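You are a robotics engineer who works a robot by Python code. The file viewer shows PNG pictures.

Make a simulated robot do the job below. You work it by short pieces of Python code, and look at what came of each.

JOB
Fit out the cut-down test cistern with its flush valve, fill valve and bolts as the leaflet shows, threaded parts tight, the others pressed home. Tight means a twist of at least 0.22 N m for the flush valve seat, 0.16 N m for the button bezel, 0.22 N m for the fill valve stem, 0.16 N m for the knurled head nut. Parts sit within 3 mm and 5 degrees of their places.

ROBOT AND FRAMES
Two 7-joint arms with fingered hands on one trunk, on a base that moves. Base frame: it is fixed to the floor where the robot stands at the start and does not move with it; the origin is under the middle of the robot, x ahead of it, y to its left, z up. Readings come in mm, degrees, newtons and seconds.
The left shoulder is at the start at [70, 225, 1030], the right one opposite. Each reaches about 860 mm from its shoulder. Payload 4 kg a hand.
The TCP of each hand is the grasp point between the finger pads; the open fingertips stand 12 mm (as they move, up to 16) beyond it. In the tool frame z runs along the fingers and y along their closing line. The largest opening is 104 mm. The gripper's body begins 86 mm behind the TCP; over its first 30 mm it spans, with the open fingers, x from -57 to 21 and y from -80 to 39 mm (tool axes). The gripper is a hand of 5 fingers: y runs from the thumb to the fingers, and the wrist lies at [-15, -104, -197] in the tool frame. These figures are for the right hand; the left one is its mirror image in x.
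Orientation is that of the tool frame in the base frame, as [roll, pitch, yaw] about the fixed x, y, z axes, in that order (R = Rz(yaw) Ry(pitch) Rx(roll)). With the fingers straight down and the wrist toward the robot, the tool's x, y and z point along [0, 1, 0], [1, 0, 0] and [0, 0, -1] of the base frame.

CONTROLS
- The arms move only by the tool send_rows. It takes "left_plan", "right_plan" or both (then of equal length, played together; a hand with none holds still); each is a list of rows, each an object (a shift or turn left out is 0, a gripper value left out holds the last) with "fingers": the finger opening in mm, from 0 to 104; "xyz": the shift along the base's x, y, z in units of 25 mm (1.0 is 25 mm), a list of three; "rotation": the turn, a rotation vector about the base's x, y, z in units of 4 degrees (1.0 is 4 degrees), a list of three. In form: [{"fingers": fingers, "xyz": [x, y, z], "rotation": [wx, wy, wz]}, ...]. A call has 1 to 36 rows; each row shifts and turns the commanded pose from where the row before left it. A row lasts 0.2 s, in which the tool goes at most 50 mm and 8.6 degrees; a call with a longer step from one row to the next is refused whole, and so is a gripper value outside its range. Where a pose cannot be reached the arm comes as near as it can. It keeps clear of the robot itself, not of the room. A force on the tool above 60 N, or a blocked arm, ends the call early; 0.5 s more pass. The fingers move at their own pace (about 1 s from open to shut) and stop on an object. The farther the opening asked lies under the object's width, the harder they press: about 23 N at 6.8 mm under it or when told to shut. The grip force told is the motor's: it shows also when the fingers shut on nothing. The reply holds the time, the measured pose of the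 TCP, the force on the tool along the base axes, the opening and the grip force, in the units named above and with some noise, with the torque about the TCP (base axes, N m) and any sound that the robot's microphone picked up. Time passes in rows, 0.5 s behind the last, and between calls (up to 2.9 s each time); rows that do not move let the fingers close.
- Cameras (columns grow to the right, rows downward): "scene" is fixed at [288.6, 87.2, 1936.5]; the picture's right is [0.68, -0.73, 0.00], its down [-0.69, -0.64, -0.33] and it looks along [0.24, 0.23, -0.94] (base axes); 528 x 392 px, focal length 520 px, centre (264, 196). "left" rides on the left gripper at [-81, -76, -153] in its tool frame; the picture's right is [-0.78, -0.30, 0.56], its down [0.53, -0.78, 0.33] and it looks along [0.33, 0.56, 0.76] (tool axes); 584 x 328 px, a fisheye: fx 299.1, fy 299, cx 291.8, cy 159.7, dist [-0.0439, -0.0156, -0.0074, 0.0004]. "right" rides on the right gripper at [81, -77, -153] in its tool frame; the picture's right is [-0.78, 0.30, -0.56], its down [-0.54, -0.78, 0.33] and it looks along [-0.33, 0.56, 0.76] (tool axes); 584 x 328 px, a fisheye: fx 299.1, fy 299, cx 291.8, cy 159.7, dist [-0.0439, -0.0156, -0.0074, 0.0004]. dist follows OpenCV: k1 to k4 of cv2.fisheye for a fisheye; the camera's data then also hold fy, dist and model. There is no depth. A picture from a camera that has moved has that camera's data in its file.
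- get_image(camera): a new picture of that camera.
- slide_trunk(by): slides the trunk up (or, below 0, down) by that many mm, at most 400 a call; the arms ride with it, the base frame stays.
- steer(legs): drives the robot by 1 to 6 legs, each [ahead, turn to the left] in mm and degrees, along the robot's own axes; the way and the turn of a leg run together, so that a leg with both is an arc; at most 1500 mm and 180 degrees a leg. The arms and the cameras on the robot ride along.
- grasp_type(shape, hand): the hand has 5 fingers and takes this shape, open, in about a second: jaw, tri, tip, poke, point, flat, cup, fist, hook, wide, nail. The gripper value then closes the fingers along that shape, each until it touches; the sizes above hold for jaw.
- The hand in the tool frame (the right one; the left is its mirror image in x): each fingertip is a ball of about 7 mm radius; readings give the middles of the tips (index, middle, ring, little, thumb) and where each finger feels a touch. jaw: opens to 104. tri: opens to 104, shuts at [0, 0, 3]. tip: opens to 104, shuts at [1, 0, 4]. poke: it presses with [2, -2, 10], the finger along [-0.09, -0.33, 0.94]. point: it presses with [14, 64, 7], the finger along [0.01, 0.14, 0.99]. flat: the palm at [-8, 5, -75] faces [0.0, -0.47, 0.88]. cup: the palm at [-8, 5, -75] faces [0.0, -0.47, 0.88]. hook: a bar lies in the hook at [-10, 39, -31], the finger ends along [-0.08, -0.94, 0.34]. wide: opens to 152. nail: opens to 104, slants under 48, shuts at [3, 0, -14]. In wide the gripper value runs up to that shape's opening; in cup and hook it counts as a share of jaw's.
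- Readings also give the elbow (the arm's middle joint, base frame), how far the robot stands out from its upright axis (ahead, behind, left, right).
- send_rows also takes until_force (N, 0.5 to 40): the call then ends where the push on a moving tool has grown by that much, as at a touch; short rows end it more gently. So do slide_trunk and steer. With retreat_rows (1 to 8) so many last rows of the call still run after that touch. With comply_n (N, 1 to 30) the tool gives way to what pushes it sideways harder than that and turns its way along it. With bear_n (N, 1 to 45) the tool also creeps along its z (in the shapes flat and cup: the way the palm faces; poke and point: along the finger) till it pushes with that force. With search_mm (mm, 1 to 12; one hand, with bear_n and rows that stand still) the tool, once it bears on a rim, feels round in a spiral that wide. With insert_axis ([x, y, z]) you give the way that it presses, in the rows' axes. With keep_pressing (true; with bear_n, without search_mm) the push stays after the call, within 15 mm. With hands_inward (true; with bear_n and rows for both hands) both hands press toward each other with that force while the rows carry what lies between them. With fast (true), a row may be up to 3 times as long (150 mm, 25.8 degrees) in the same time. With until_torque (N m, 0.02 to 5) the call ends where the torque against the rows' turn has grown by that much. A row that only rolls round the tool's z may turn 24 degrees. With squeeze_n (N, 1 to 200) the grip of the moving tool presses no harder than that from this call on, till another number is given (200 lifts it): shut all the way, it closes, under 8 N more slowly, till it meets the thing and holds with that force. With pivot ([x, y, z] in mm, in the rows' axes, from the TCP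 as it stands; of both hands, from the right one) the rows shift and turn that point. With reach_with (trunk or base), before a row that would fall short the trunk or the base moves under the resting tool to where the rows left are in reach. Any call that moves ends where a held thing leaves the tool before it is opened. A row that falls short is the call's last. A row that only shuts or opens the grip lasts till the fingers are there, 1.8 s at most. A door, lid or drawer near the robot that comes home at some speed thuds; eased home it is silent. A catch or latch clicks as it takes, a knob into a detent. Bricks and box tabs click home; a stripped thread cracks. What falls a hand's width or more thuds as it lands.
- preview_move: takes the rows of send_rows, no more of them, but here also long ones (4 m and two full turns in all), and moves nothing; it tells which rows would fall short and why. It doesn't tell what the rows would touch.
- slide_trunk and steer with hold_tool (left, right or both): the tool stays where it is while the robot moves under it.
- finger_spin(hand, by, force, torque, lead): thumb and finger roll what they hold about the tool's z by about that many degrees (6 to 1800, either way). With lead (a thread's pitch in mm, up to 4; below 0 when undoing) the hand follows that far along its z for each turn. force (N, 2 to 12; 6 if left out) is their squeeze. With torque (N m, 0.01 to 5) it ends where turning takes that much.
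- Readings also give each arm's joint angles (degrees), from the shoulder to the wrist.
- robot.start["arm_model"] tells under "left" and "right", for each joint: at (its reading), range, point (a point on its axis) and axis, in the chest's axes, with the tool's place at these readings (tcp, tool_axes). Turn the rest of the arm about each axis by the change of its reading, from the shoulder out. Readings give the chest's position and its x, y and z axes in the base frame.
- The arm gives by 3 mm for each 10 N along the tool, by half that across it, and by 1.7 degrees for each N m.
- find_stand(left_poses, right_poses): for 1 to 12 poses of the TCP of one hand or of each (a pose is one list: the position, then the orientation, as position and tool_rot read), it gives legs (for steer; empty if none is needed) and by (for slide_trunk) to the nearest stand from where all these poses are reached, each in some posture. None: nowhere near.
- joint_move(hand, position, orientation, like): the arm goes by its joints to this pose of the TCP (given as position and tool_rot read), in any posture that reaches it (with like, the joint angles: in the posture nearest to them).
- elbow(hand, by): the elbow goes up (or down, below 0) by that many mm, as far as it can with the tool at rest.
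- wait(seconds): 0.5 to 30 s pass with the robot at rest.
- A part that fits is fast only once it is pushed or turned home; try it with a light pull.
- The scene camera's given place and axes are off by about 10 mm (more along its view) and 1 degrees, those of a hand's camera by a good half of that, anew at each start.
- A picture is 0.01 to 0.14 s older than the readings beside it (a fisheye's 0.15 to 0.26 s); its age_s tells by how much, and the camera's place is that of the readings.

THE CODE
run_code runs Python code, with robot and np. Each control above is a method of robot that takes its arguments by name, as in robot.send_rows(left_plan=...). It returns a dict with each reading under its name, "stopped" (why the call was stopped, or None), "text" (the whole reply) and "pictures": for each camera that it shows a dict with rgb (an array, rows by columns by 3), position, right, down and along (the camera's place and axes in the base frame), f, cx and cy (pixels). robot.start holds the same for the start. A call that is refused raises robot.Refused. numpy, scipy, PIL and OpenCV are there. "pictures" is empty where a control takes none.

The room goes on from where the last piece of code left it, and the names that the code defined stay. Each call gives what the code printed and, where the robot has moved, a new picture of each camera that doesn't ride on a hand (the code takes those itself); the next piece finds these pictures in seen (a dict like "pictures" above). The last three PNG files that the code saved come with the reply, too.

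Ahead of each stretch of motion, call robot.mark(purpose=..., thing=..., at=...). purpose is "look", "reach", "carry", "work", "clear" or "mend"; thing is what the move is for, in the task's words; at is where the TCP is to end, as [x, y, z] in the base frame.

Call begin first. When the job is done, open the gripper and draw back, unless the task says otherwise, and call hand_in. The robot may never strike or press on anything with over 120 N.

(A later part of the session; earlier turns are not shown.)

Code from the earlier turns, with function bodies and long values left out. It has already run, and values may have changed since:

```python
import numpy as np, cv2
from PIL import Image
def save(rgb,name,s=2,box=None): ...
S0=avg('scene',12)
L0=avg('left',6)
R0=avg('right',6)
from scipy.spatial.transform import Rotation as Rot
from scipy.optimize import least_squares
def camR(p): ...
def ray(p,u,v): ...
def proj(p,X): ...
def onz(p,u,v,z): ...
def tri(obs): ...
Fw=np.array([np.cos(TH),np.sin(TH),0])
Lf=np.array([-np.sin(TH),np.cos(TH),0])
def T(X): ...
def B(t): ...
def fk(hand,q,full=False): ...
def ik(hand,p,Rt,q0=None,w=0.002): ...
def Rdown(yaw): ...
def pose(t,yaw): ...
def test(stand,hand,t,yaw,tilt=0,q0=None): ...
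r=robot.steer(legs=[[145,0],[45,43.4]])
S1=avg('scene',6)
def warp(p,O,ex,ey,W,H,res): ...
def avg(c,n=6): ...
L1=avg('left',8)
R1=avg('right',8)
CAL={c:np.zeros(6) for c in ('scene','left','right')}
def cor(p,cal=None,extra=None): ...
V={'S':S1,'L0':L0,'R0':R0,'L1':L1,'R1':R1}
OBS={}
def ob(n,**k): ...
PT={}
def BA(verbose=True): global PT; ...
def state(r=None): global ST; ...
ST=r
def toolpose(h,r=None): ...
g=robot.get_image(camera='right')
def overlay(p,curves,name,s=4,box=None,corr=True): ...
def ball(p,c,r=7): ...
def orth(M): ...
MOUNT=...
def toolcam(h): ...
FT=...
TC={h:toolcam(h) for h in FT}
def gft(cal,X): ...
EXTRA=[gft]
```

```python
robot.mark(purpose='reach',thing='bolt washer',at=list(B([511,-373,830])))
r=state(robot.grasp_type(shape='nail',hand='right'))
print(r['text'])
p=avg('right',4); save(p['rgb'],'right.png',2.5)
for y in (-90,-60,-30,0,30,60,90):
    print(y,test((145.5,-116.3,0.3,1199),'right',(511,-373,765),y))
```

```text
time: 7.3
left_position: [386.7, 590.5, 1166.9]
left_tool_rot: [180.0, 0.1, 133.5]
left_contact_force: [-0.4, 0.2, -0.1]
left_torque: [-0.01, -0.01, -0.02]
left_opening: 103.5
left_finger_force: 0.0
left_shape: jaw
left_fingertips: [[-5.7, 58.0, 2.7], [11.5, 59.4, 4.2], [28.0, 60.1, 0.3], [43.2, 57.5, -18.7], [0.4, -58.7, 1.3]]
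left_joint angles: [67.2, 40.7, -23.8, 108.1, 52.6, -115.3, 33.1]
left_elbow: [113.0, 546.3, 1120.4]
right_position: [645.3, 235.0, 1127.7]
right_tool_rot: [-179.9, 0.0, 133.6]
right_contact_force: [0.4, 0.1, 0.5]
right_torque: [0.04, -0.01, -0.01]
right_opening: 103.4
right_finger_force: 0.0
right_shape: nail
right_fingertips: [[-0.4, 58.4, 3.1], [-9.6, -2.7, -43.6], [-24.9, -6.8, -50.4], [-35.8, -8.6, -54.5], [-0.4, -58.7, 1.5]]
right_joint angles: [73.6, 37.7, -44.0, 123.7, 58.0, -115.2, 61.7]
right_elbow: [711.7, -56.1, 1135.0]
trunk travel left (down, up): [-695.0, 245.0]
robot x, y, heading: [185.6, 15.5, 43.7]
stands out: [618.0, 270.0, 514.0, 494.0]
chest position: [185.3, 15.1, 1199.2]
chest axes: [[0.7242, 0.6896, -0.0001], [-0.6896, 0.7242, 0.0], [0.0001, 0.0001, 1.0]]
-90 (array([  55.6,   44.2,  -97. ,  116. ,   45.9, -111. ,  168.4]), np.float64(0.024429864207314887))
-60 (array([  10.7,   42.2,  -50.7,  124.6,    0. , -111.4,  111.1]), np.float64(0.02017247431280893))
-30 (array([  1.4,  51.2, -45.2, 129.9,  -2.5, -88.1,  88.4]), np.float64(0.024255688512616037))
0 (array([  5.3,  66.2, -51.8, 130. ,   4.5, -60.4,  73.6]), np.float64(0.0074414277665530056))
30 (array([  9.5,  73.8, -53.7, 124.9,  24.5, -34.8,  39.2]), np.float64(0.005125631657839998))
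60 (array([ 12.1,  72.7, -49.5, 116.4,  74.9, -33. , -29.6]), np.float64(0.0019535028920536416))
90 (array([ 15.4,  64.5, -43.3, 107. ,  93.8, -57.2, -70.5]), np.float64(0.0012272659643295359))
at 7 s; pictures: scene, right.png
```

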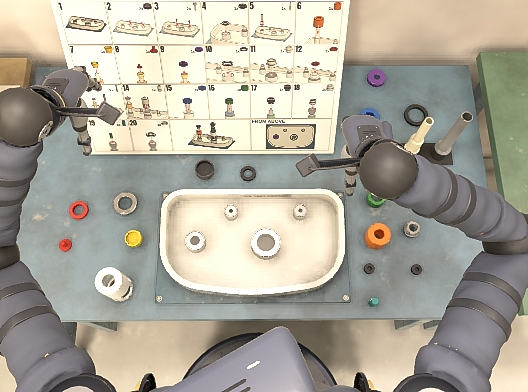

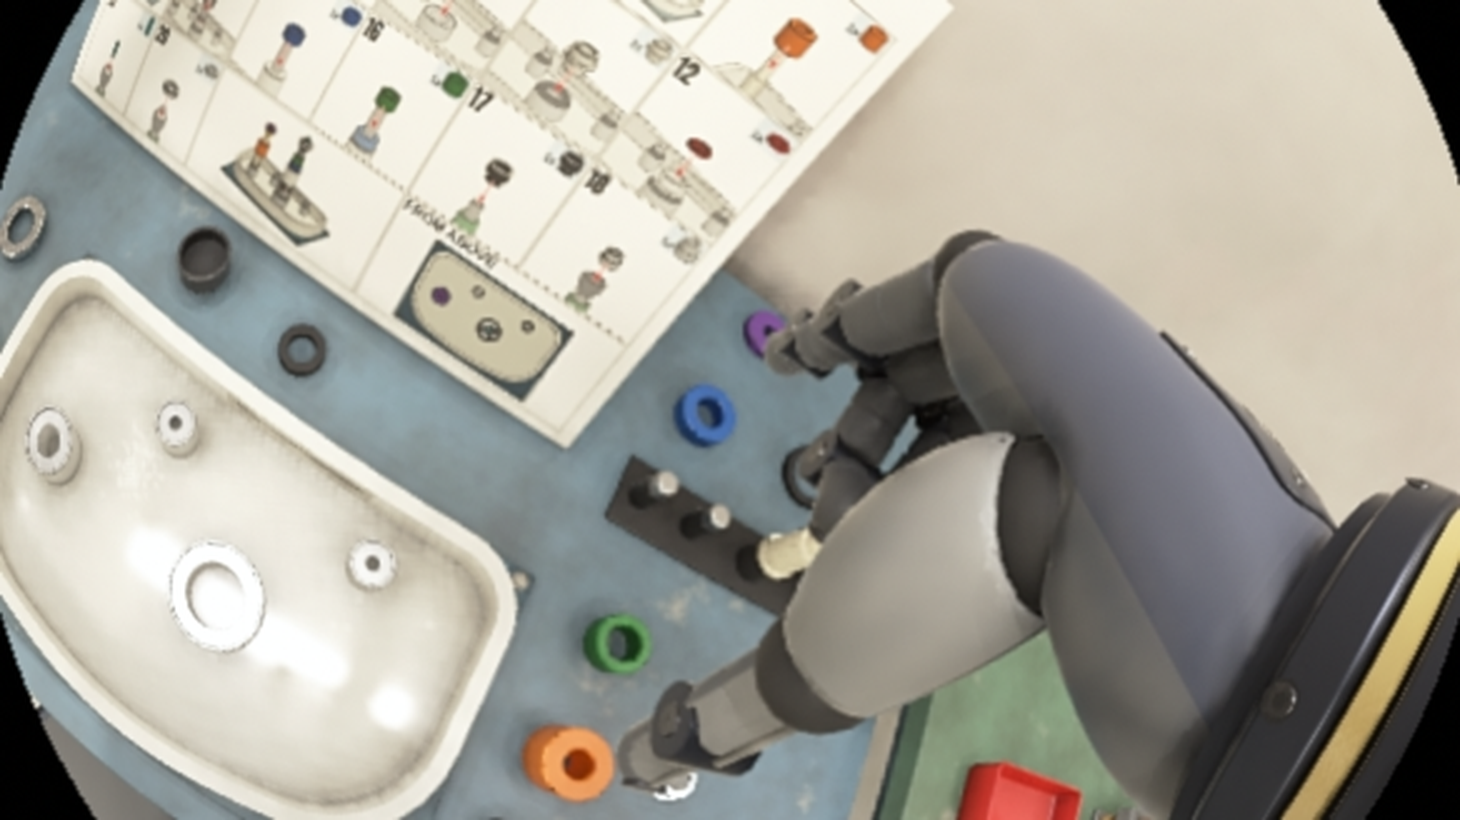

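```python
from scipy.spatial.transform import Slerp
from scipy.ndimage import gaussian_filter1d
RT_=np.stack([Fw,Lf,[0,0,1.]],1)   # table axes in base
MLOG={'left':[],'right':[]}
def tcp(h,p=None):
    p=p or robot.get_image(camera=h)['pictures'][h]
    R_=orth(camR(p))@MOUNT[h][1].T; return p['position']-R_@MOUNT[h][0],R_
def RY(yaw,ty=0,tx=0): return RT_@Rdown(yaw)@Rot.from_euler('yx',[ty,tx],degrees=True).as_matrix()
def yawof(R_): y=RT_.T@R_[:,1]; return np.degrees(np.arctan2(y[1],y[0]))
def mkrows(P0,R0_,wps,fingers=None,f0=None,step=40,rstep=7.5,smooth=25,fspan=(0,0.7),nmin=1):
    Ps=[P0]+[B(np.array(w[0],float)) for w in wps]; Rs=[R0_]
    for w in wps: Rs.append(Rs[-1] if w[1] is None else (RY(w[1]) if np.isscalar(w[1]) else w[1]))
    RR=Rot.from_matrix(np.array(Rs))
    seg=[max(np.linalg.norm(Ps[i+1]-Ps[i]),np.degrees((RR[i+1]*RR[i].inv()).magnitude())*step/rstep,1e-3) for i in range(len(wps))]
    s=np.r_[0,np.cumsum(seg)]; L=s[-1]; g=np.linspace(0,L,400)
    PP=np.stack([np.interp(g,s,np.array(Ps)[:,k]) for k in range(3)],1)
    if len(wps)>1 and smooth>0:
        sg=smooth/2/(L/399); n=int(min(399,4*sg+1))
        ext=np.r_[2*PP[0]-PP[n:0:-1],PP,2*PP[-1]-PP[-2:-n-2:-1]]
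        PP=gaussian_filter1d(ext,sg,axis=0,truncate=min(4,n/sg))[n:n+400]
    n=max(nmin,int(np.ceil(L/step)))
    v=np.ones(n)
    if L>1.2*step:
        n=max(nmin,int(np.ceil(L/step+0.95))); v=np.ones(n); v[0]=0.6; v[-1]=0.45
    u=np.r_[0,np.cumsum(v)]/v.sum()*L; u[-1]=L
    Q=np.stack([np.interp(u,g,PP[:,k]) for k in range(3)],1); QR=Slerp(s,RR)(np.clip(u,0,L))
    rows=[]
    for i in range(n):
        row={'xyz':((Q[i+1]-Q[i])/25).tolist(),'rotation':(np.degrees((QR[i+1]*QR[i].inv()).as_rotvec())/4).tolist()}
        if fingers is not None:
            a=np.clip(((i+1)/n-fspan[0])/(fspan[1]-fspan[0]),0,1)
            if f0 is None:
                if a>0: row['fingers']=float(fingers)
            elif a>0: row['fingers']=float(f0+(fingers-f0)*a)
        rows.append(row)
    return rows
def show(h,r=None):
    r=r or ST; p=robot.get_image(camera=h)['pictures'][h]; P_,R_=tcp(h,p)
    Pm,Rm=toolpose(h,r); MLOG[h].append((Rm.T@(p['position']-Pm),Rm.T@camR(p)))
    print(h,'T',T(P_),'yaw %.1f'%yawof(R_),'z-axis',np.round(np.degrees((RT_.T@R_[:,2])[:2]),1),'F',T(np.array(r[h+'_contact_force'])),'Tq',np.round(T(np.array(r[h+'_torque'])),2).tolist(),'open',r[h+'_opening'],'grip',r[h+'_finger_force'],'stopped',r['stopped'])
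    std={'stopped','text','time','pictures','trunk travel left (down, up)','robot x, y, heading','stands out','chest position','chest axes'}|{a+'_'+b for a in('left','right') for b in('position','tool_rot','contact_force','torque','opening','finger_force','shape','fingertips','joint angles','elbow')}
    print('   tips',r[h+'_fingertips'][0],r[h+'_fingertips'][4],'q',np.round(r[h+'_joint angles']).astype(int),{k:v for k,v in r.items() if k not in std})
    keys=[k+':' for k in r]
    for l in r['text'].split('\n'):
        if not any(l.startswith(k) for k in keys): print('   >>',l)
def send(h,rows,quiet=False,**k):
    r=state(robot.send_rows(**{h+'_plan':rows},**k))
    if not quiet: show(h,r)
    return r
def go(h,wps,fingers=None,step=40,smooth=25,fspan=(0,0.7),ramp=False,tail=0,nmin=1,**k):
    P_,R_=tcp(h)
    rows=mkrows(P_,R_,wps,fingers,ST[h+'_opening'] if ramp else None,step=step,smooth=smooth,fspan=fspan,nmin=nmin)+[{}]*0
    rows+= [{'xyz':[0,0,0]} for i in range(tail)]
    return send(h,rows,**k)
def snap(h,name,n=4,s=2.5):
    p=avg(h,n); V[name]=p
    if h!='scene': p['tips']=np.array(ST[h+'_fingertips'])
    if s: save(p['rgb'],h+'.png',s)
    return p
robot.mark(purpose='reach',thing='bolt washer',at=list(B([511,-373,825])))
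go('right',[((520,-370,900),-40),((511,-373,825),-45)],fingers=36)
snap('right','R2')
```

```text
right T [ 511.3 -373.2  823.4] yaw -44.9 z-axis [ 0.2 -0.1] F [0.6 0.4 0.2] Tq [0.02, -0.02, -0.02] open 36.2 grip 0.0 stopped None
   tips [2.3, 24.4, -14.2] [1.8, -26.0, -15.0] q [  47   58  -87  136   19 -105  123] {"right joints allow a turn about the tool's z of": [40.0, -80.0]}
at 10 s; pictures: scene, right.png
```

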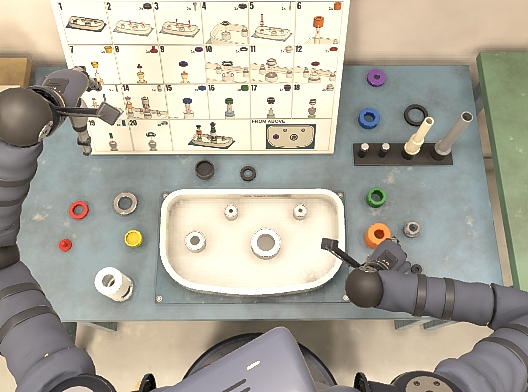

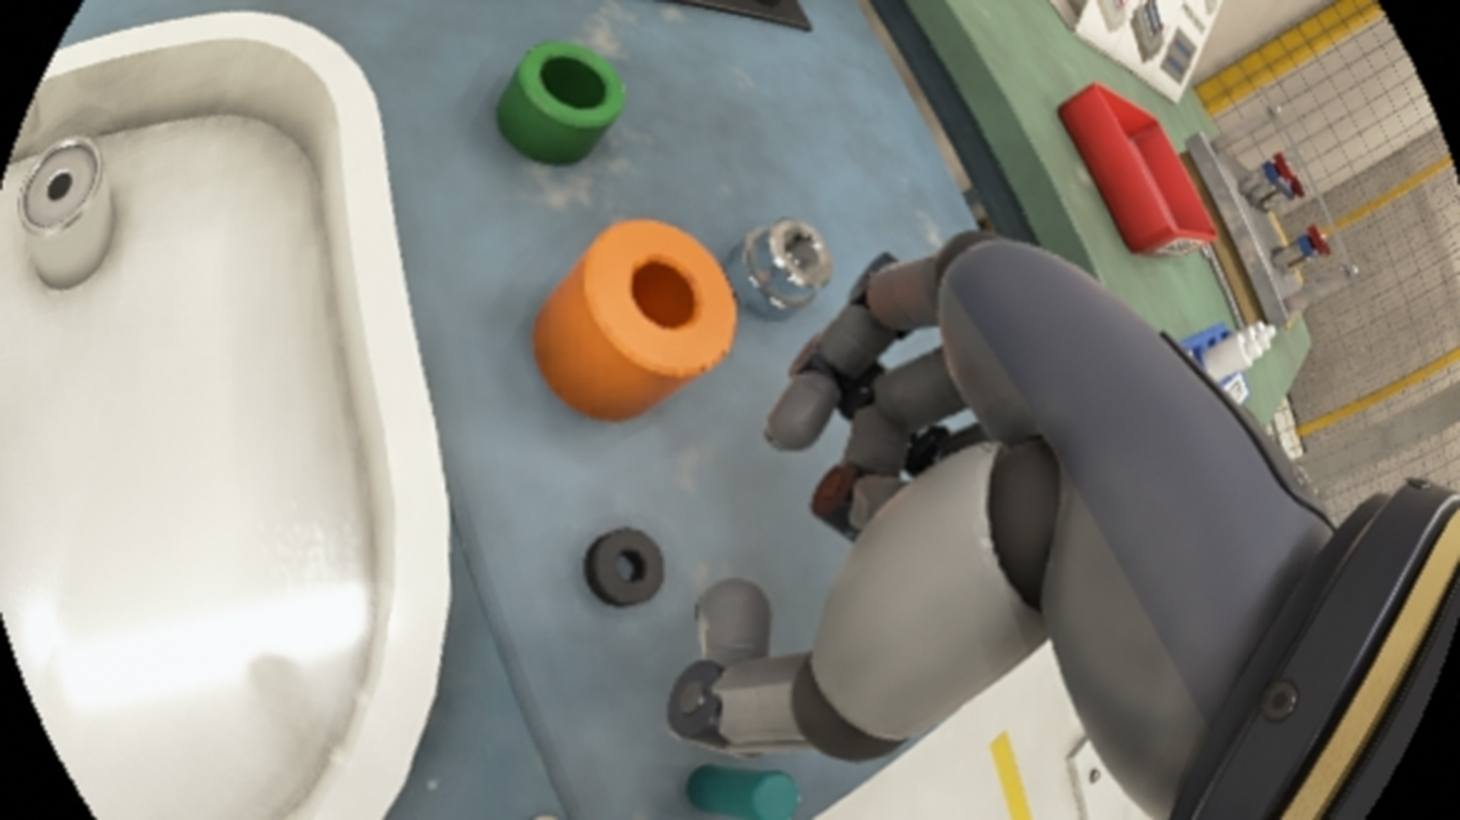

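```python
from scipy.ndimage import map_coordinates
def circ(c,r,n=48,a0=0,a1=360,R_=None):
    t=np.radians(np.linspace(a0,a1,n,endpoint=False))
    e=np.stack([np.cos(t),np.sin(t),0*t],1)@(RT_ if R_ is None else R_).T
    return np.asarray(c)+r*e
def ortho(v,t,half=25,px=480,circles=(),grid=5,gain=None):
    p=V[v] if isinstance(v,str) else v; q=cor(p); res=2*half/px
    im=warp(q,B([t[0]+half,t[1]+half,t[2]]),-Lf,-Fw,px,px,res)
    if gain is not None:
        g=im.astype(float); lo,hi=np.percentile(g,[1,99]) if gain=='auto' else gain; im=np.clip((g-lo)/(hi-lo)*255,0,255).astype(np.uint8)
    im=np.ascontiguousarray(im)
    if grid:
        for k in range(-int(half//grid),int(half//grid)+1):
            a=int(round(px/2+k*grid/res)); col=(255,255,0) if k==0 else (0,255,255)
            for b in (0,px-8): cv2.line(im,(a,b),(a,b+8),col,1); cv2.line(im,(b,a),(b+8,a),col,1)
        cv2.drawMarker(im,(px//2,px//2),(255,255,0),cv2.MARKER_CROSS,10,1)
    for (cx,cy,cz,rr) in circles:
        for X in circ(B([cx,cy,cz]),rr,40):
            d=X-q['position']; Y=T(q['position']+d*(t[2]-q['position'][2])/d[2])
            cv2.circle(im,(int(round((t[1]+half-Y[1])/res-.5)),int(round((t[0]+half-Y[0])/res-.5))),1,(255,0,255),-1)
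    if isinstance(v,str): cv2.putText(im,v,(12,25),0,0.6,(255,255,0),1)
    return im
def sheet(ims,name,cols=3):
    while len(ims)%cols and len(ims)>cols: ims.append(np.zeros_like(ims[0]))
    Image.fromarray(np.vstack([np.hstack(ims[i:i+cols]) for i in range(0,len(ims),cols)])).save(name)
def samp(p,uv):
    if '_f' not in p: p['_f']=[cv2.GaussianBlur(p['rgb'][...,k].astype(np.float32),(0,0),0.4) for k in range(3)]
    return np.stack([map_coordinates(c,[uv[...,1]-.5,uv[...,0]-.5],order=3,mode='nearest') for c in p['_f']],-1)
def fitc(v,t,r,win=1.5,arcs=((0,360),),sign=0,fixr=False,search=3,n=72):
    # circle on the plane z=t[2]; arcs in table bearings; sign +1: brighter outside
    p=V[v] if isinstance(v,str) else v; q=cor(p); t=np.array(t,float)
    ang=np.concatenate([np.radians(np.linspace(a,b,max(4,int(n*(b-a)/360)),endpoint=False)) for a,b in arcs]); e=np.stack([np.cos(ang),np.sin(ang),0*ang],1)
    def grad(c,rs):
        X=(c+rs[None,:,None]*e[:,None,:])@RT_.T; I=samp(p,proj(q,X)); G=np.gradient(I,axis=1)/(rs[1]-rs[0])
        return np.linalg.norm(G,axis=2) if sign==0 else sign*G.sum(2)/1.732
    if search:
        best=None; st=max(0.5,search/6)
        for dx in np.arange(-search,search+.01,st):
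            for dy in np.arange(-search,search+.01,st):
                G=grad(t+[dx,dy,0],r+np.arange(-1.2,1.21,.4)); sc=np.sqrt(np.maximum(G,0)).mean(0)[1:-1].max()
                if best is None or sc>best[0]: best=(sc,dx,dy)
        t=t+[best[1],best[2],0]
    for it in range(3):
        rs=r+np.arange(-win,win+.01,.1); G=grad(t,rs); k=G.argmax(1); ok=(k>0)&(k<len(rs)-1); w=G.max(1)
        w=np.sqrt(np.clip(w/np.percentile(w,70),0,1))*ok
        Pe=t[:2]+rs[k][:,None]*e[:,:2]
        s=least_squares(lambda x:w*(np.linalg.norm(Pe-x[:2],axis=1)-(r if fixr else x[2])),[t[0],t[1],r],loss='cauchy',f_scale=0.25)
        t[:2]=s.x[:2]; r=r if fixr else s.x[2]
    return t,r,float(np.sqrt(np.mean(s.fun**2)))
def addc(name,v,t,r,sig=0.25,**k):
    t2,r2,e=fitc(v,t,r,**k); uv=proj(cor(V[v]),B(t2)); OBS.setdefault(name,{})[v]=(uv[0],uv[1],sig)
    print(name,v,t2,'r %.2f rms %.2f'%(r2,e))
    return ortho(v,t,half=max(15,r*1.7),px=400,circles=[(*t2,r2)])
ims=[]
for n,hh in (('wash1',20),('b1',25),('orange',35),('green',30),('teal',20)):
    ims.append(ortho('R2',T(PT[n]),hh))
ims.append(ortho('R2',(598,-472,790),30))
sheet(ims,'a.png')
```

```text
at 10 s; pictures: a.png
```

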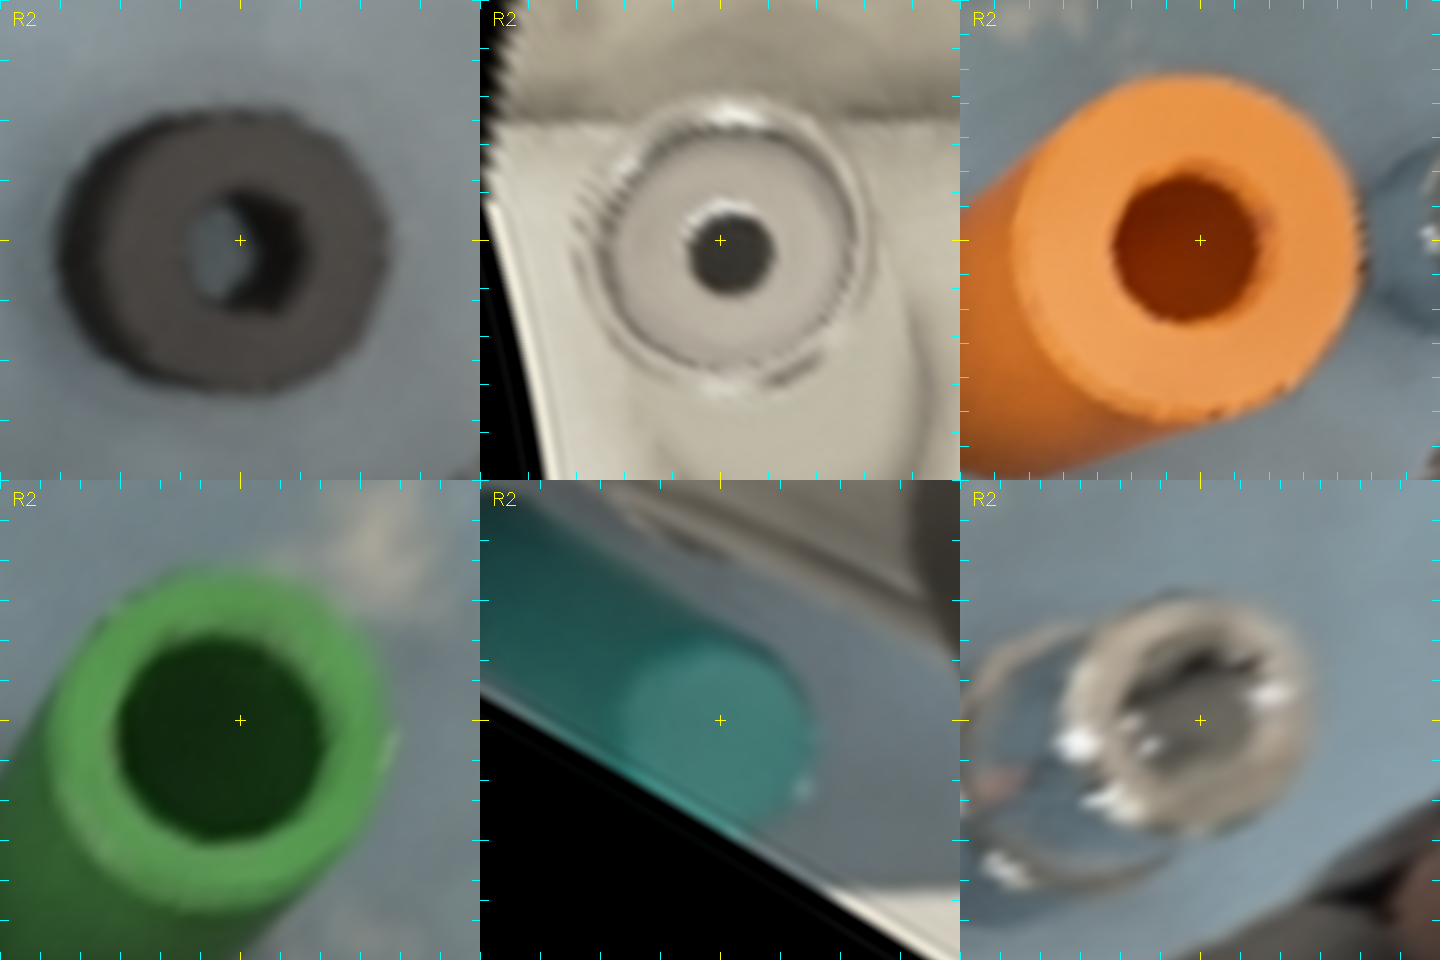

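```python
ims=[]
for n,rr,vs,k in (('orange',25.3,['S','L0','R1','R2'],dict(sign=-1)),('green',21.2,['S','L0','R1','R2'],{}),('b1',4.4,['S','L0','R1','R2'],dict(sign=1,search=2))):
    for v in vs: ims.append(addc(n,v,T(PT[n]),rr,sig=0.3,**k))
sheet(ims,'a.png',4)
ims=[]
for n,rr,vs,k in (('wash1',12,['S','L0','R0','R2'],dict(search=1.5)),('b2',4.4,['S','L0','R1','L1'],dict(sign=1,search=2)),('wash3',17.5,['S','R1','L1'],{}),('teal',8,['R2'],dict(arcs=[(-150,100)]))):
    for v in vs: ims.append(addc(n,v,T(PT[n]),rr,sig=0.3,**k))
sheet(ims,'b.png',4)
```

```text
orange S [ 580.6 -392.6  805.3] r 26.10 rms 0.38
orange L0 [ 581.5 -390.6  805.3] r 26.01 rms 0.38
orange R1 [ 580.9 -392.1  805.3] r 25.29 rms 0.49
orange R2 [ 580.2 -389.7  805.3] r 25.36 rms 0.29
green S [ 676.5 -397.1  789.3] r 20.27 rms 0.34
green L0 [ 677.9 -396.2  789.3] r 21.75 rms 0.47
green R1 [ 678.6 -396.8  789.3] r 21.06 rms 0.48
green R2 [ 674.7 -394.6  789.3] r 21.31 rms 0.34
b1 S [ 636.3 -215.1  807.2] r 4.40 rms 0.21
b1 L0 [ 637.6 -213.6  807.2] r 4.29 rms 0.18
b1 R1 [ 636.6 -213.9  807.2] r 4.43 rms 0.16
b1 R2 [ 635.7 -215.4  807.2] r 4.34 rms 0.11
wash1 S [ 509.7 -372.7  764. ] r 12.80 rms 0.50
wash1 L0 [ 510.6 -371.6  764. ] r 13.05 rms 0.53
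wash1 R0 [ 510.6 -373.5  764. ] r 12.06 rms 0.34
wash1 R2 [ 509.8 -373.7  764. ] r 12.09 rms 0.25
b2 S [635.3 -55.5 807.8] r 4.46 rms 0.18
b2 L0 [636.5 -54.  807.8] r 4.31 rms 0.18
b2 R1 [636.3 -54.7 807.8] r 4.44 rms 0.14
b2 L1 [636.6 -53.5 807.8] r 4.44 rms 0.14
wash3 S [746.9 -92.7 764.1] r 18.58 rms 0.41
wash3 R1 [747.5 -91.3 764.1] r 18.78 rms 0.39
wash3 L1 [747.  -93.8 764.1] r 18.49 rms 0.34
teal R2 [ 432.  -374.6  794.4] r 7.92 rms 0.46
at 10 s; pictures: a.png, b.png
```

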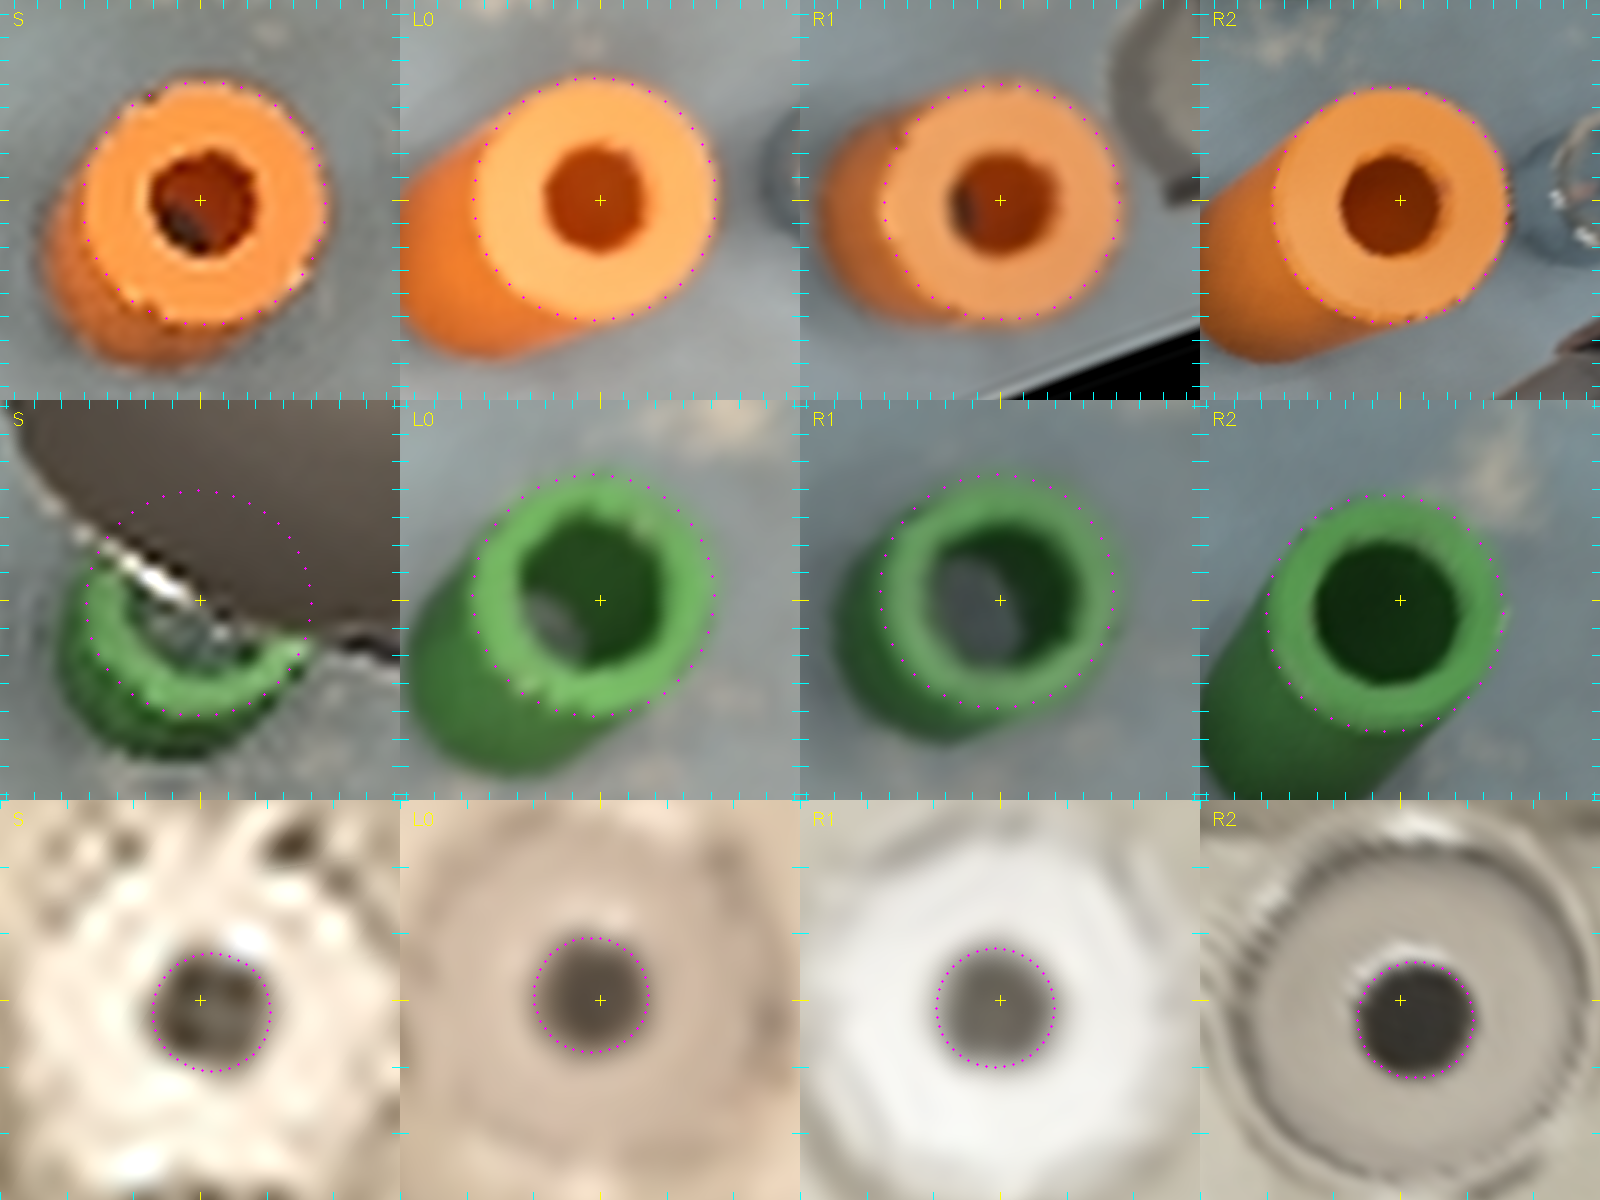

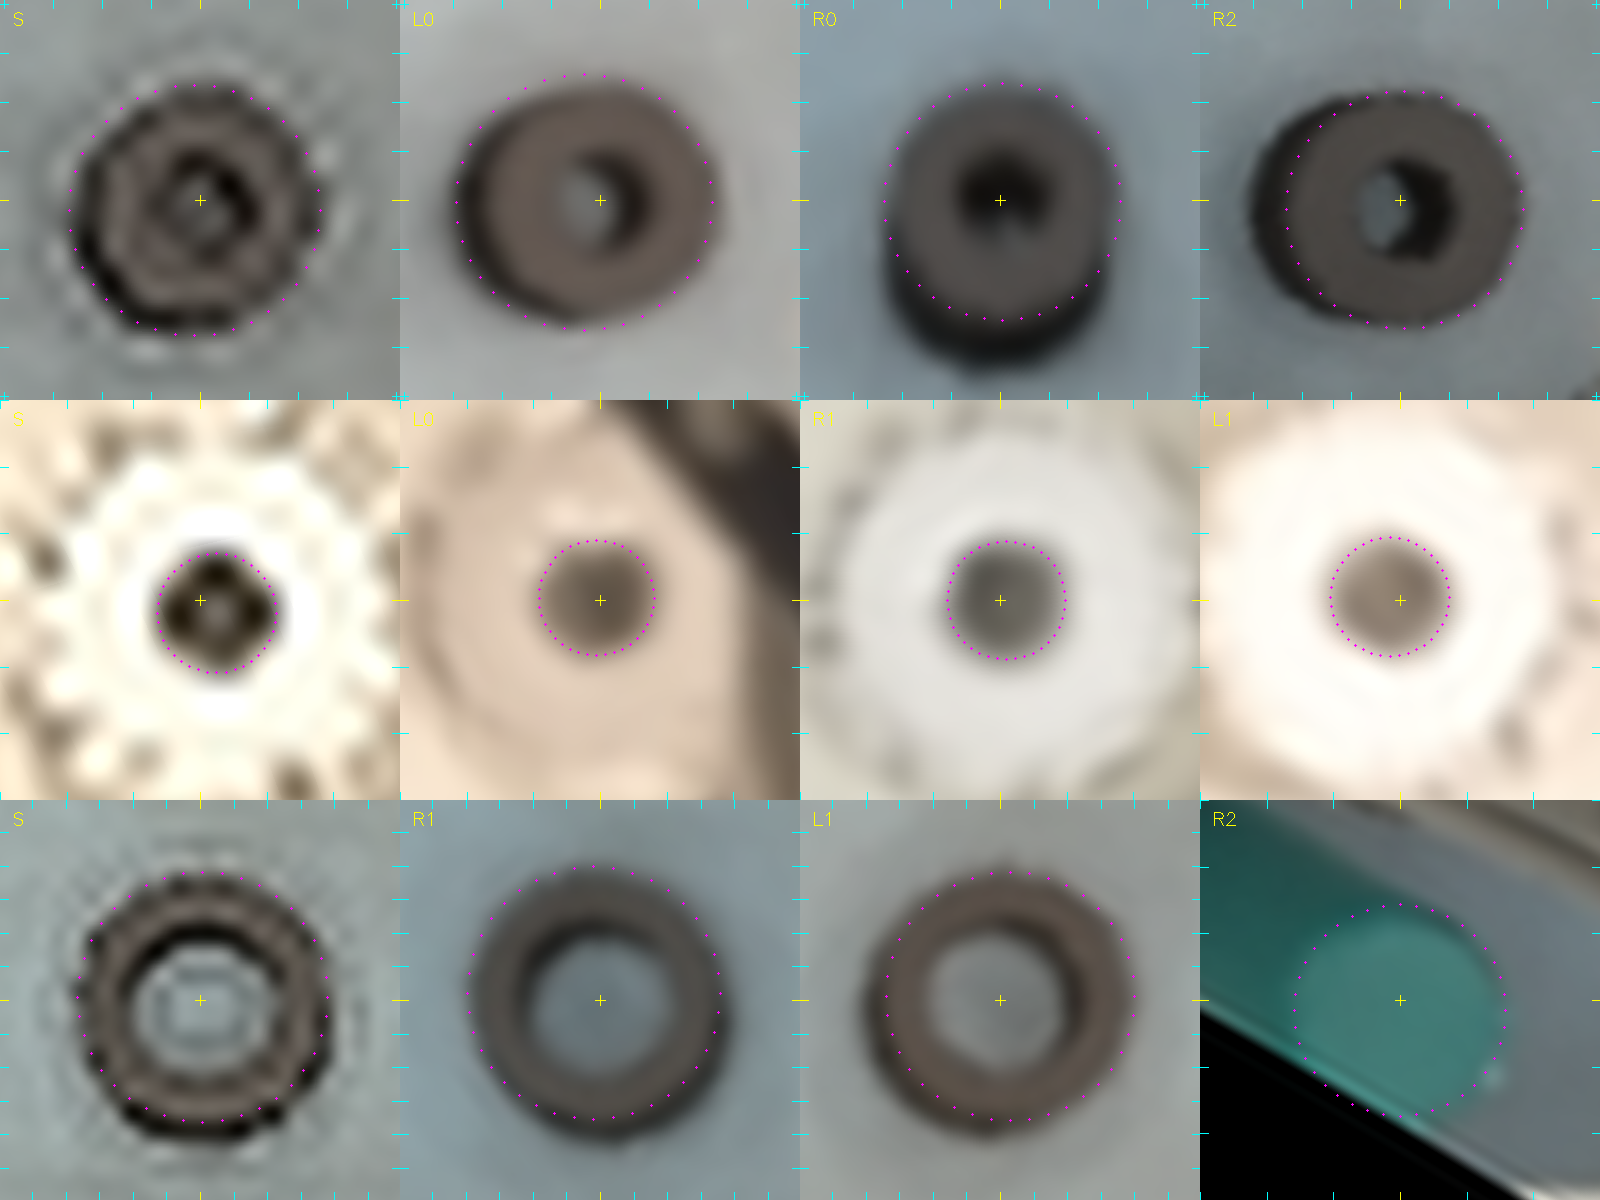

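```python
def man(name,v,t,sig=0.4):
    uv=proj(cor(V[v]),B(np.array(t,float))); OBS.setdefault(name,{})[v]=(uv[0],uv[1],sig)
V['S0']=S0
man('wash1','L0',(510.5,-373.6,764)); man('wash1','S',(510.3,-373.6,764))
del OBS['green']['S']; addc('green','S0',T(PT['green']),21.2,sig=0.3)
ims=[]
for n,rr,vs,k in (('blue',22,['S0','L0','R1'],{}),('bolt1',7.5,['S0','L0','R1'],dict(sign=-1,search=2)),('bossC',19,['S','L0','R1','L1'],dict(search=2)),('bossL',11,['S','R1','L1'],dict(search=2)),('purple',23,['S','L0'],{})):
    for v in vs: ims.append(ortho(v,T(PT[n]),max(15,rr*1.8),px=320))
sheet(ims,'a.png',5)
BA(); print(gft(CAL,None))
```

```text
green S0 [ 676.4 -397.7  789.3] r 20.79 rms 0.38
cost 60.7 n 95
scene [-10.05, -3.86, -10.57, -0.02, 0.14, -0.31] +- [4.06, 4.55, 1.89, 0.21, 0.19, 0.1]
left [-4.49, 0.22, -8.08, -0.47, -0.27, 0.02] +- [0.73, 0.87, 1.11, 0.17, 0.14, 0.07]
right [-1.08, 4.89, 6.95, 0.18, -0.11, -0.13] +- [0.6, 0.56, 0.97, 0.12, 0.13, 0.07]
wash1 [ 510.1 -372.7  765.8] +- [0.9 0.7 1.4] {'S': 0.2, 'L0': 0.1, 'R0': 0.1, 'R2': 0.1}
wash2 [ 509.1 -481.1  765.4] +- [1.5 1.  2. ] {'S': 0.4, 'L0': 0.2, 'R0': 0.2}
teal [ 432.7 -373.9  795.6] +- [0.7 0.8 1.1] {'S': 0.8, 'L0': 0.3, 'R0': 0.4, 'R2': 0.1}
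screwFR [ 444.  -315.1  767.7] +- [1.  0.8 1.9] {'S': 0.2, 'L0': 0.1, 'R0': 0.1}
orange [ 582.2 -392.9  801.3] +- [1.3 0.7 1.6] {'S': 0.1, 'L0': 0.2, 'R1': 0.4, 'R2': 0.1}
green [ 680.2 -398.5  784.3] +- [1.5 0.6 1.6] {'L0': 0.2, 'R1': 0.2, 'R2': 0.1, 'S0': 0.4}
blue [ 900.7 -400.2  768. ] +- [3.7 1.4 4.4] {'S': 0.4, 'L0': 1.0, 'R1': 0.6}
purple [1015.3 -426.8  769.8] +- [4.2 1.9 4.1] {'S': 0.0, 'L0': 0.0}
b1 [ 638.  -214.   804.9] +- [1.  0.6 1.4] {'S': 0.3, 'L0': 0.3, 'R1': 0.5, 'L1': 0.3, 'R2': 0.2}
b2 [636.6 -53.6 806.6] +- [1.  0.8 2. ] {'S': 0.4, 'L0': 0.2, 'R1': 0.1, 'L1': 0.1}
bossC [ 562.3 -134.   803.2] +- [0.9 0.7 2.7] {'S': 0.2, 'L0': 0.1, 'R1': 0.3, 'L1': 0.3}
bossL [567.3  25.7 806. ] +- [1. 1. 3.] {'S': 0.2, 'R1': 0.5, 'L1': 0.5}
bolt1 [ 799.6 -373.8  805.2] +- [2.3 0.9 2.7] {'S': 0.2, 'L0': 0.1, 'R1': 0.1, 'L1': 0.1}
bolt2 [ 800.1 -424.9  805. ] +- [2.9 1.  3.3] {'S': 0.3, 'L0': 0.1, 'R1': 0.3}
leafBR [ 801.5 -303.   762.8] +- [2.3 1.  3.1] {'S': 0.6, 'L0': 0.5, 'R1': 0.7, 'L1': 1.0}
leafBL [801.3 299.9 756.4] +- [1.5 3.4 5.2] {'S': 0.3, 'R1': 0.1, 'L1': 0.3}
wash3 [745.9 -91.6 769.2] +- [1.4 0.9 2.5] {'S': 0.2, 'R1': 0.1, 'L1': 0.0}
gasket [ 907.6 -519.3  764.9] +- [3.9 1.2 3.9] {'S': 0.4, 'L0': 0.2, 'R1': 0.1}
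red [651.8 309.3 769.1] +- [1.7 3.3 7.6] {'S': 0.1, 'L1': 0.1}
bezel [669.  200.2 769. ] +- [1.2 1.9 4.1] {'S': 0.5, 'R1': 0.3, 'L1': 0.3}
yellow [578.3 170.  787.4] +- [1.2 1.6 5.5] {'S': 0.2, 'L1': 0.1}
[ 0.3  0.9 -0.4 -0.6 -0.4  0.3 -0.4  0.7  0.7  0.2 -0.1  0.3 -0.7  0.1 -0.3 -0.1 -1.1 -0.6]
at 10 s; pictures: a.png
```

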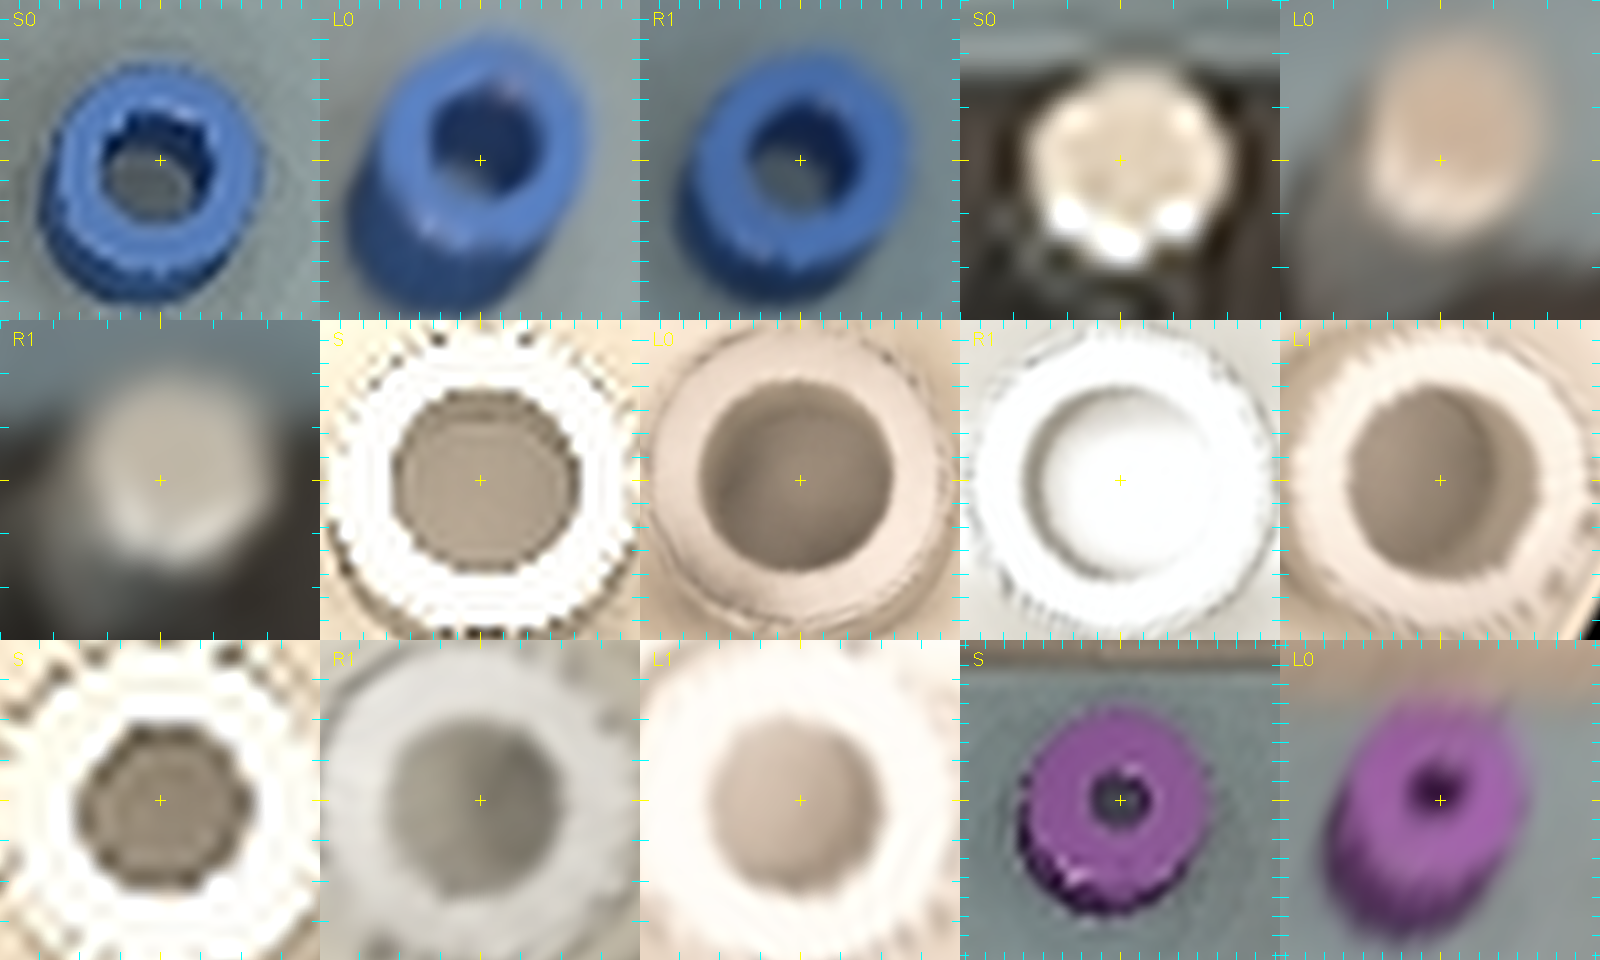

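```python
def mid(h,r=None):
    f=np.array((r or ST)[h+'_fingertips']); return (f[0]+f[4])/2
def aim(t,R_,m): return np.array(t,float)-RT_.T@R_@np.array(m,float)
def down(h,d,n=None,**k):
    n=n or max(1,int(np.ceil(abs(d)/2.5)))
    return send(h,[{'xyz':[0,0,-d/n/25]} for i in range(n)],**k)
R_=RY(-45); m=mid('right')
t=aim((510.1,-372.7,758+7+5),R_,m); print(t)
robot.mark(purpose='reach',thing='bolt washer',at=list(B(t-[0,0,5])))
go('right',[(t,R_)],step=25)
down('right',10,until_force=2.5)
snap('right','R3')
P_,R2_=tcp('right'); print('tip bottoms',[T(P_+R2_@np.array(f))-[0,0,7] for f in np.array(ST['right_fingertips'])[[0,4]]])
```

```text
[ 509.2 -374.7  755.4]
right T [ 508.6 -374.3  754.8] yaw -44.8 z-axis [-0.4  0.4] F [ 0.2  0.4 -0.3] Tq [0.02, -0.02, -0.01] open 36.2 grip 0.1 stopped None
   tips [2.3, 24.4, -14.2] [1.8, -26.0, -15.0] q [ 42  55 -92 127  12 -96 126] {"right joints allow a turn about the tool's z of": [50.0, -100.0]}
right T [ 508.3 -375.9  753.4] yaw -44.9 z-axis [-0.3  0.2] F [ 0.4 -1.3  2.7] Tq [-0.01, -0.04, -0.01] open 35.7 grip 0.1 stopped stopped in row 3 (right hand): the force on the tool changed by as much as was asked; the commanded pose now lies on the row's line, as far along as the tool got
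   tips [2.3, 24.4, -14.2] [1.8, -26.0, -15.0] q [ 42  55 -91 126  12 -96 126] {'right_touch': [[4.9, 20.8, -5.5], None, None, None, None], "right joints allow a turn about the tool's z of": [50.0, -100.0], 'stopped in row 3 (right hand)': "the force on the tool changed by as much as was asked; the commanded pose now lies on the row's line, as far along as the tool got"}
tip bottoms [array([ 527.3, -391.5,  760.5]), array([ 491.2, -356.3,  761.6])]
at 12 s; pictures: scene, right.png
```

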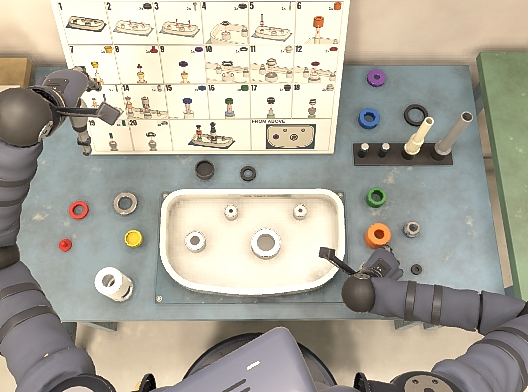

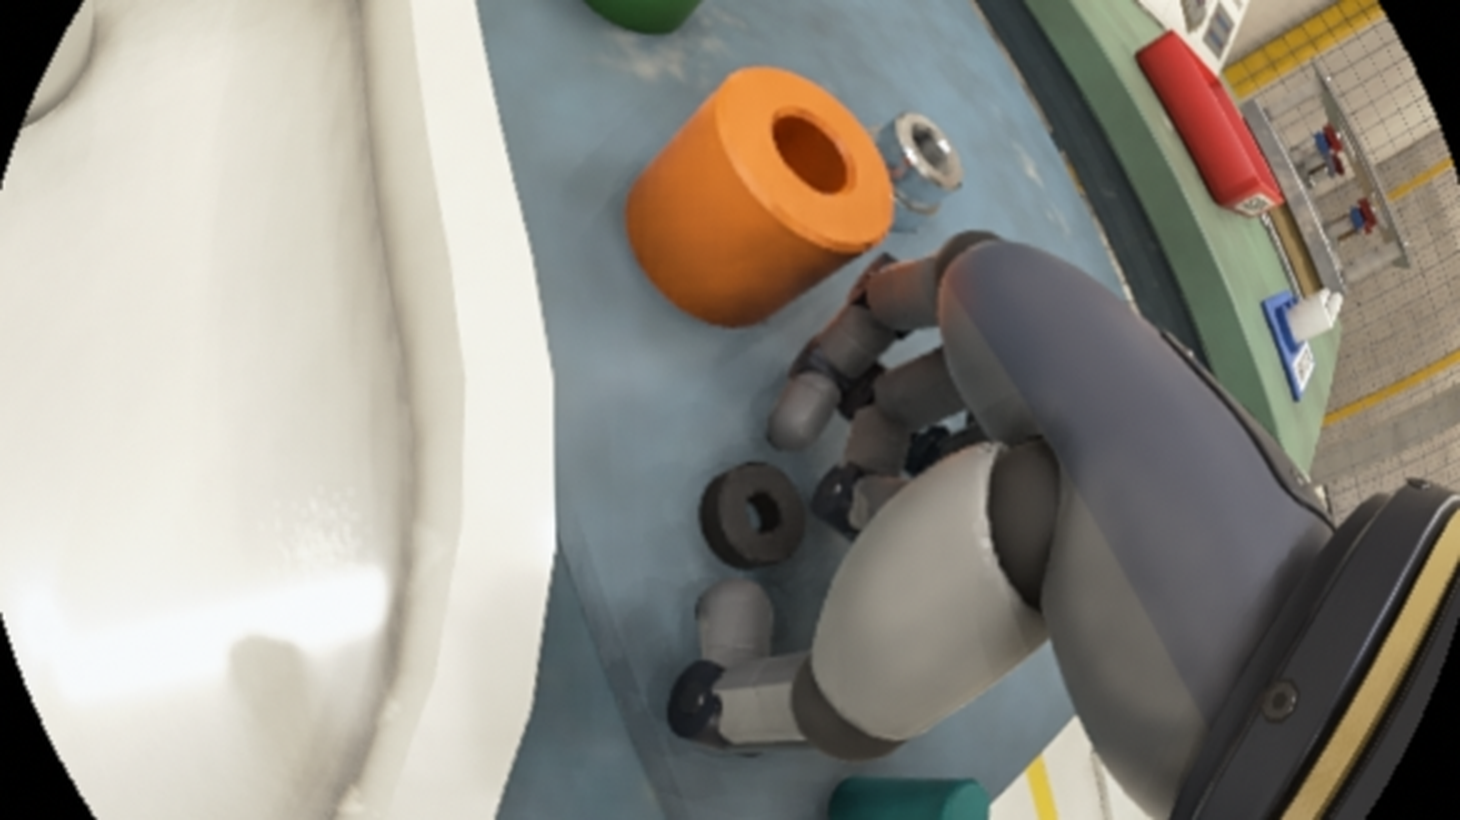

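```python
ims=[addc('wash1','R3',T(PT['wash1']),12,search=1.5),addc('orange','R3',T(PT['orange']),25.3,sign=-1)]
sheet(ims,'a.png'); BA(False); print(T(PT['wash1']),T(PT['b1']),T(PT['b2']),T(PT['wash2']))
ZT=759
w=T(PT['wash1']); R_=RY(-45)
t=aim((w[0],w[1],0),R_,mid('right')); t[2]=754.0
robot.mark(purpose='reach',thing='bolt washer',at=list(B(t)))
P_,Rc=tcp('right')
rows=mkrows(P_,Rc,[(t,R_)])+[{'fingers':0},{'xyz':[0,0,0]}]
send('right',rows,squeeze_n=8)
snap('right','tmp')
```

```text
wash1 R3 [ 508.8 -374.8  765.8] r 12.27 rms 0.34
orange R3 [ 582.  -395.8  801.3] r 26.76 rms 0.33
cost 79.7 n 99
scene [-10.47, -3.54, -10.51, -0.01, 0.18, -0.25] +- [4.05, 4.53, 1.84, 0.21, 0.19, 0.09]
left [-4.53, 0.55, -8.6, -0.38, -0.24, 0.04] +- [0.72, 0.85, 1.11, 0.17, 0.14, 0.07]
right [-1.73, 4.51, 6.25, 0.09, 0.03, -0.13] +- [0.55, 0.51, 0.95, 0.1, 0.12, 0.07]
[ 509.3 -372.6  767.3] [ 637.6 -214.3  805.4] [636.4 -53.9 807. ] [ 508.4 -480.8  766.4]
right T [ 508.6 -375.4  755. ] yaw -44.9 z-axis [0.3 0.3] F [-0.4  0.1  0.7] Tq [0.01, 0.01, 0.0] open 16.5 grip 7.3 stopped None
   tips [2.9, 14.6, -13.5] [1.9, -18.2, -14.8] q [ 41  55 -92 126  11 -96 126] {'left_mean force': [0.0, -0.21, -0.08], 'right_mean force': [-0.1, 0.13, 0.12], 'right_touch': [[3.8, 10.8, -11.9], None, None, None, [1.3, -12.0, -12.4]], "right joints allow a turn about the tool's z of": [50.0, -100.0]}
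at 14 s; pictures: scene, a.png, right.png
```

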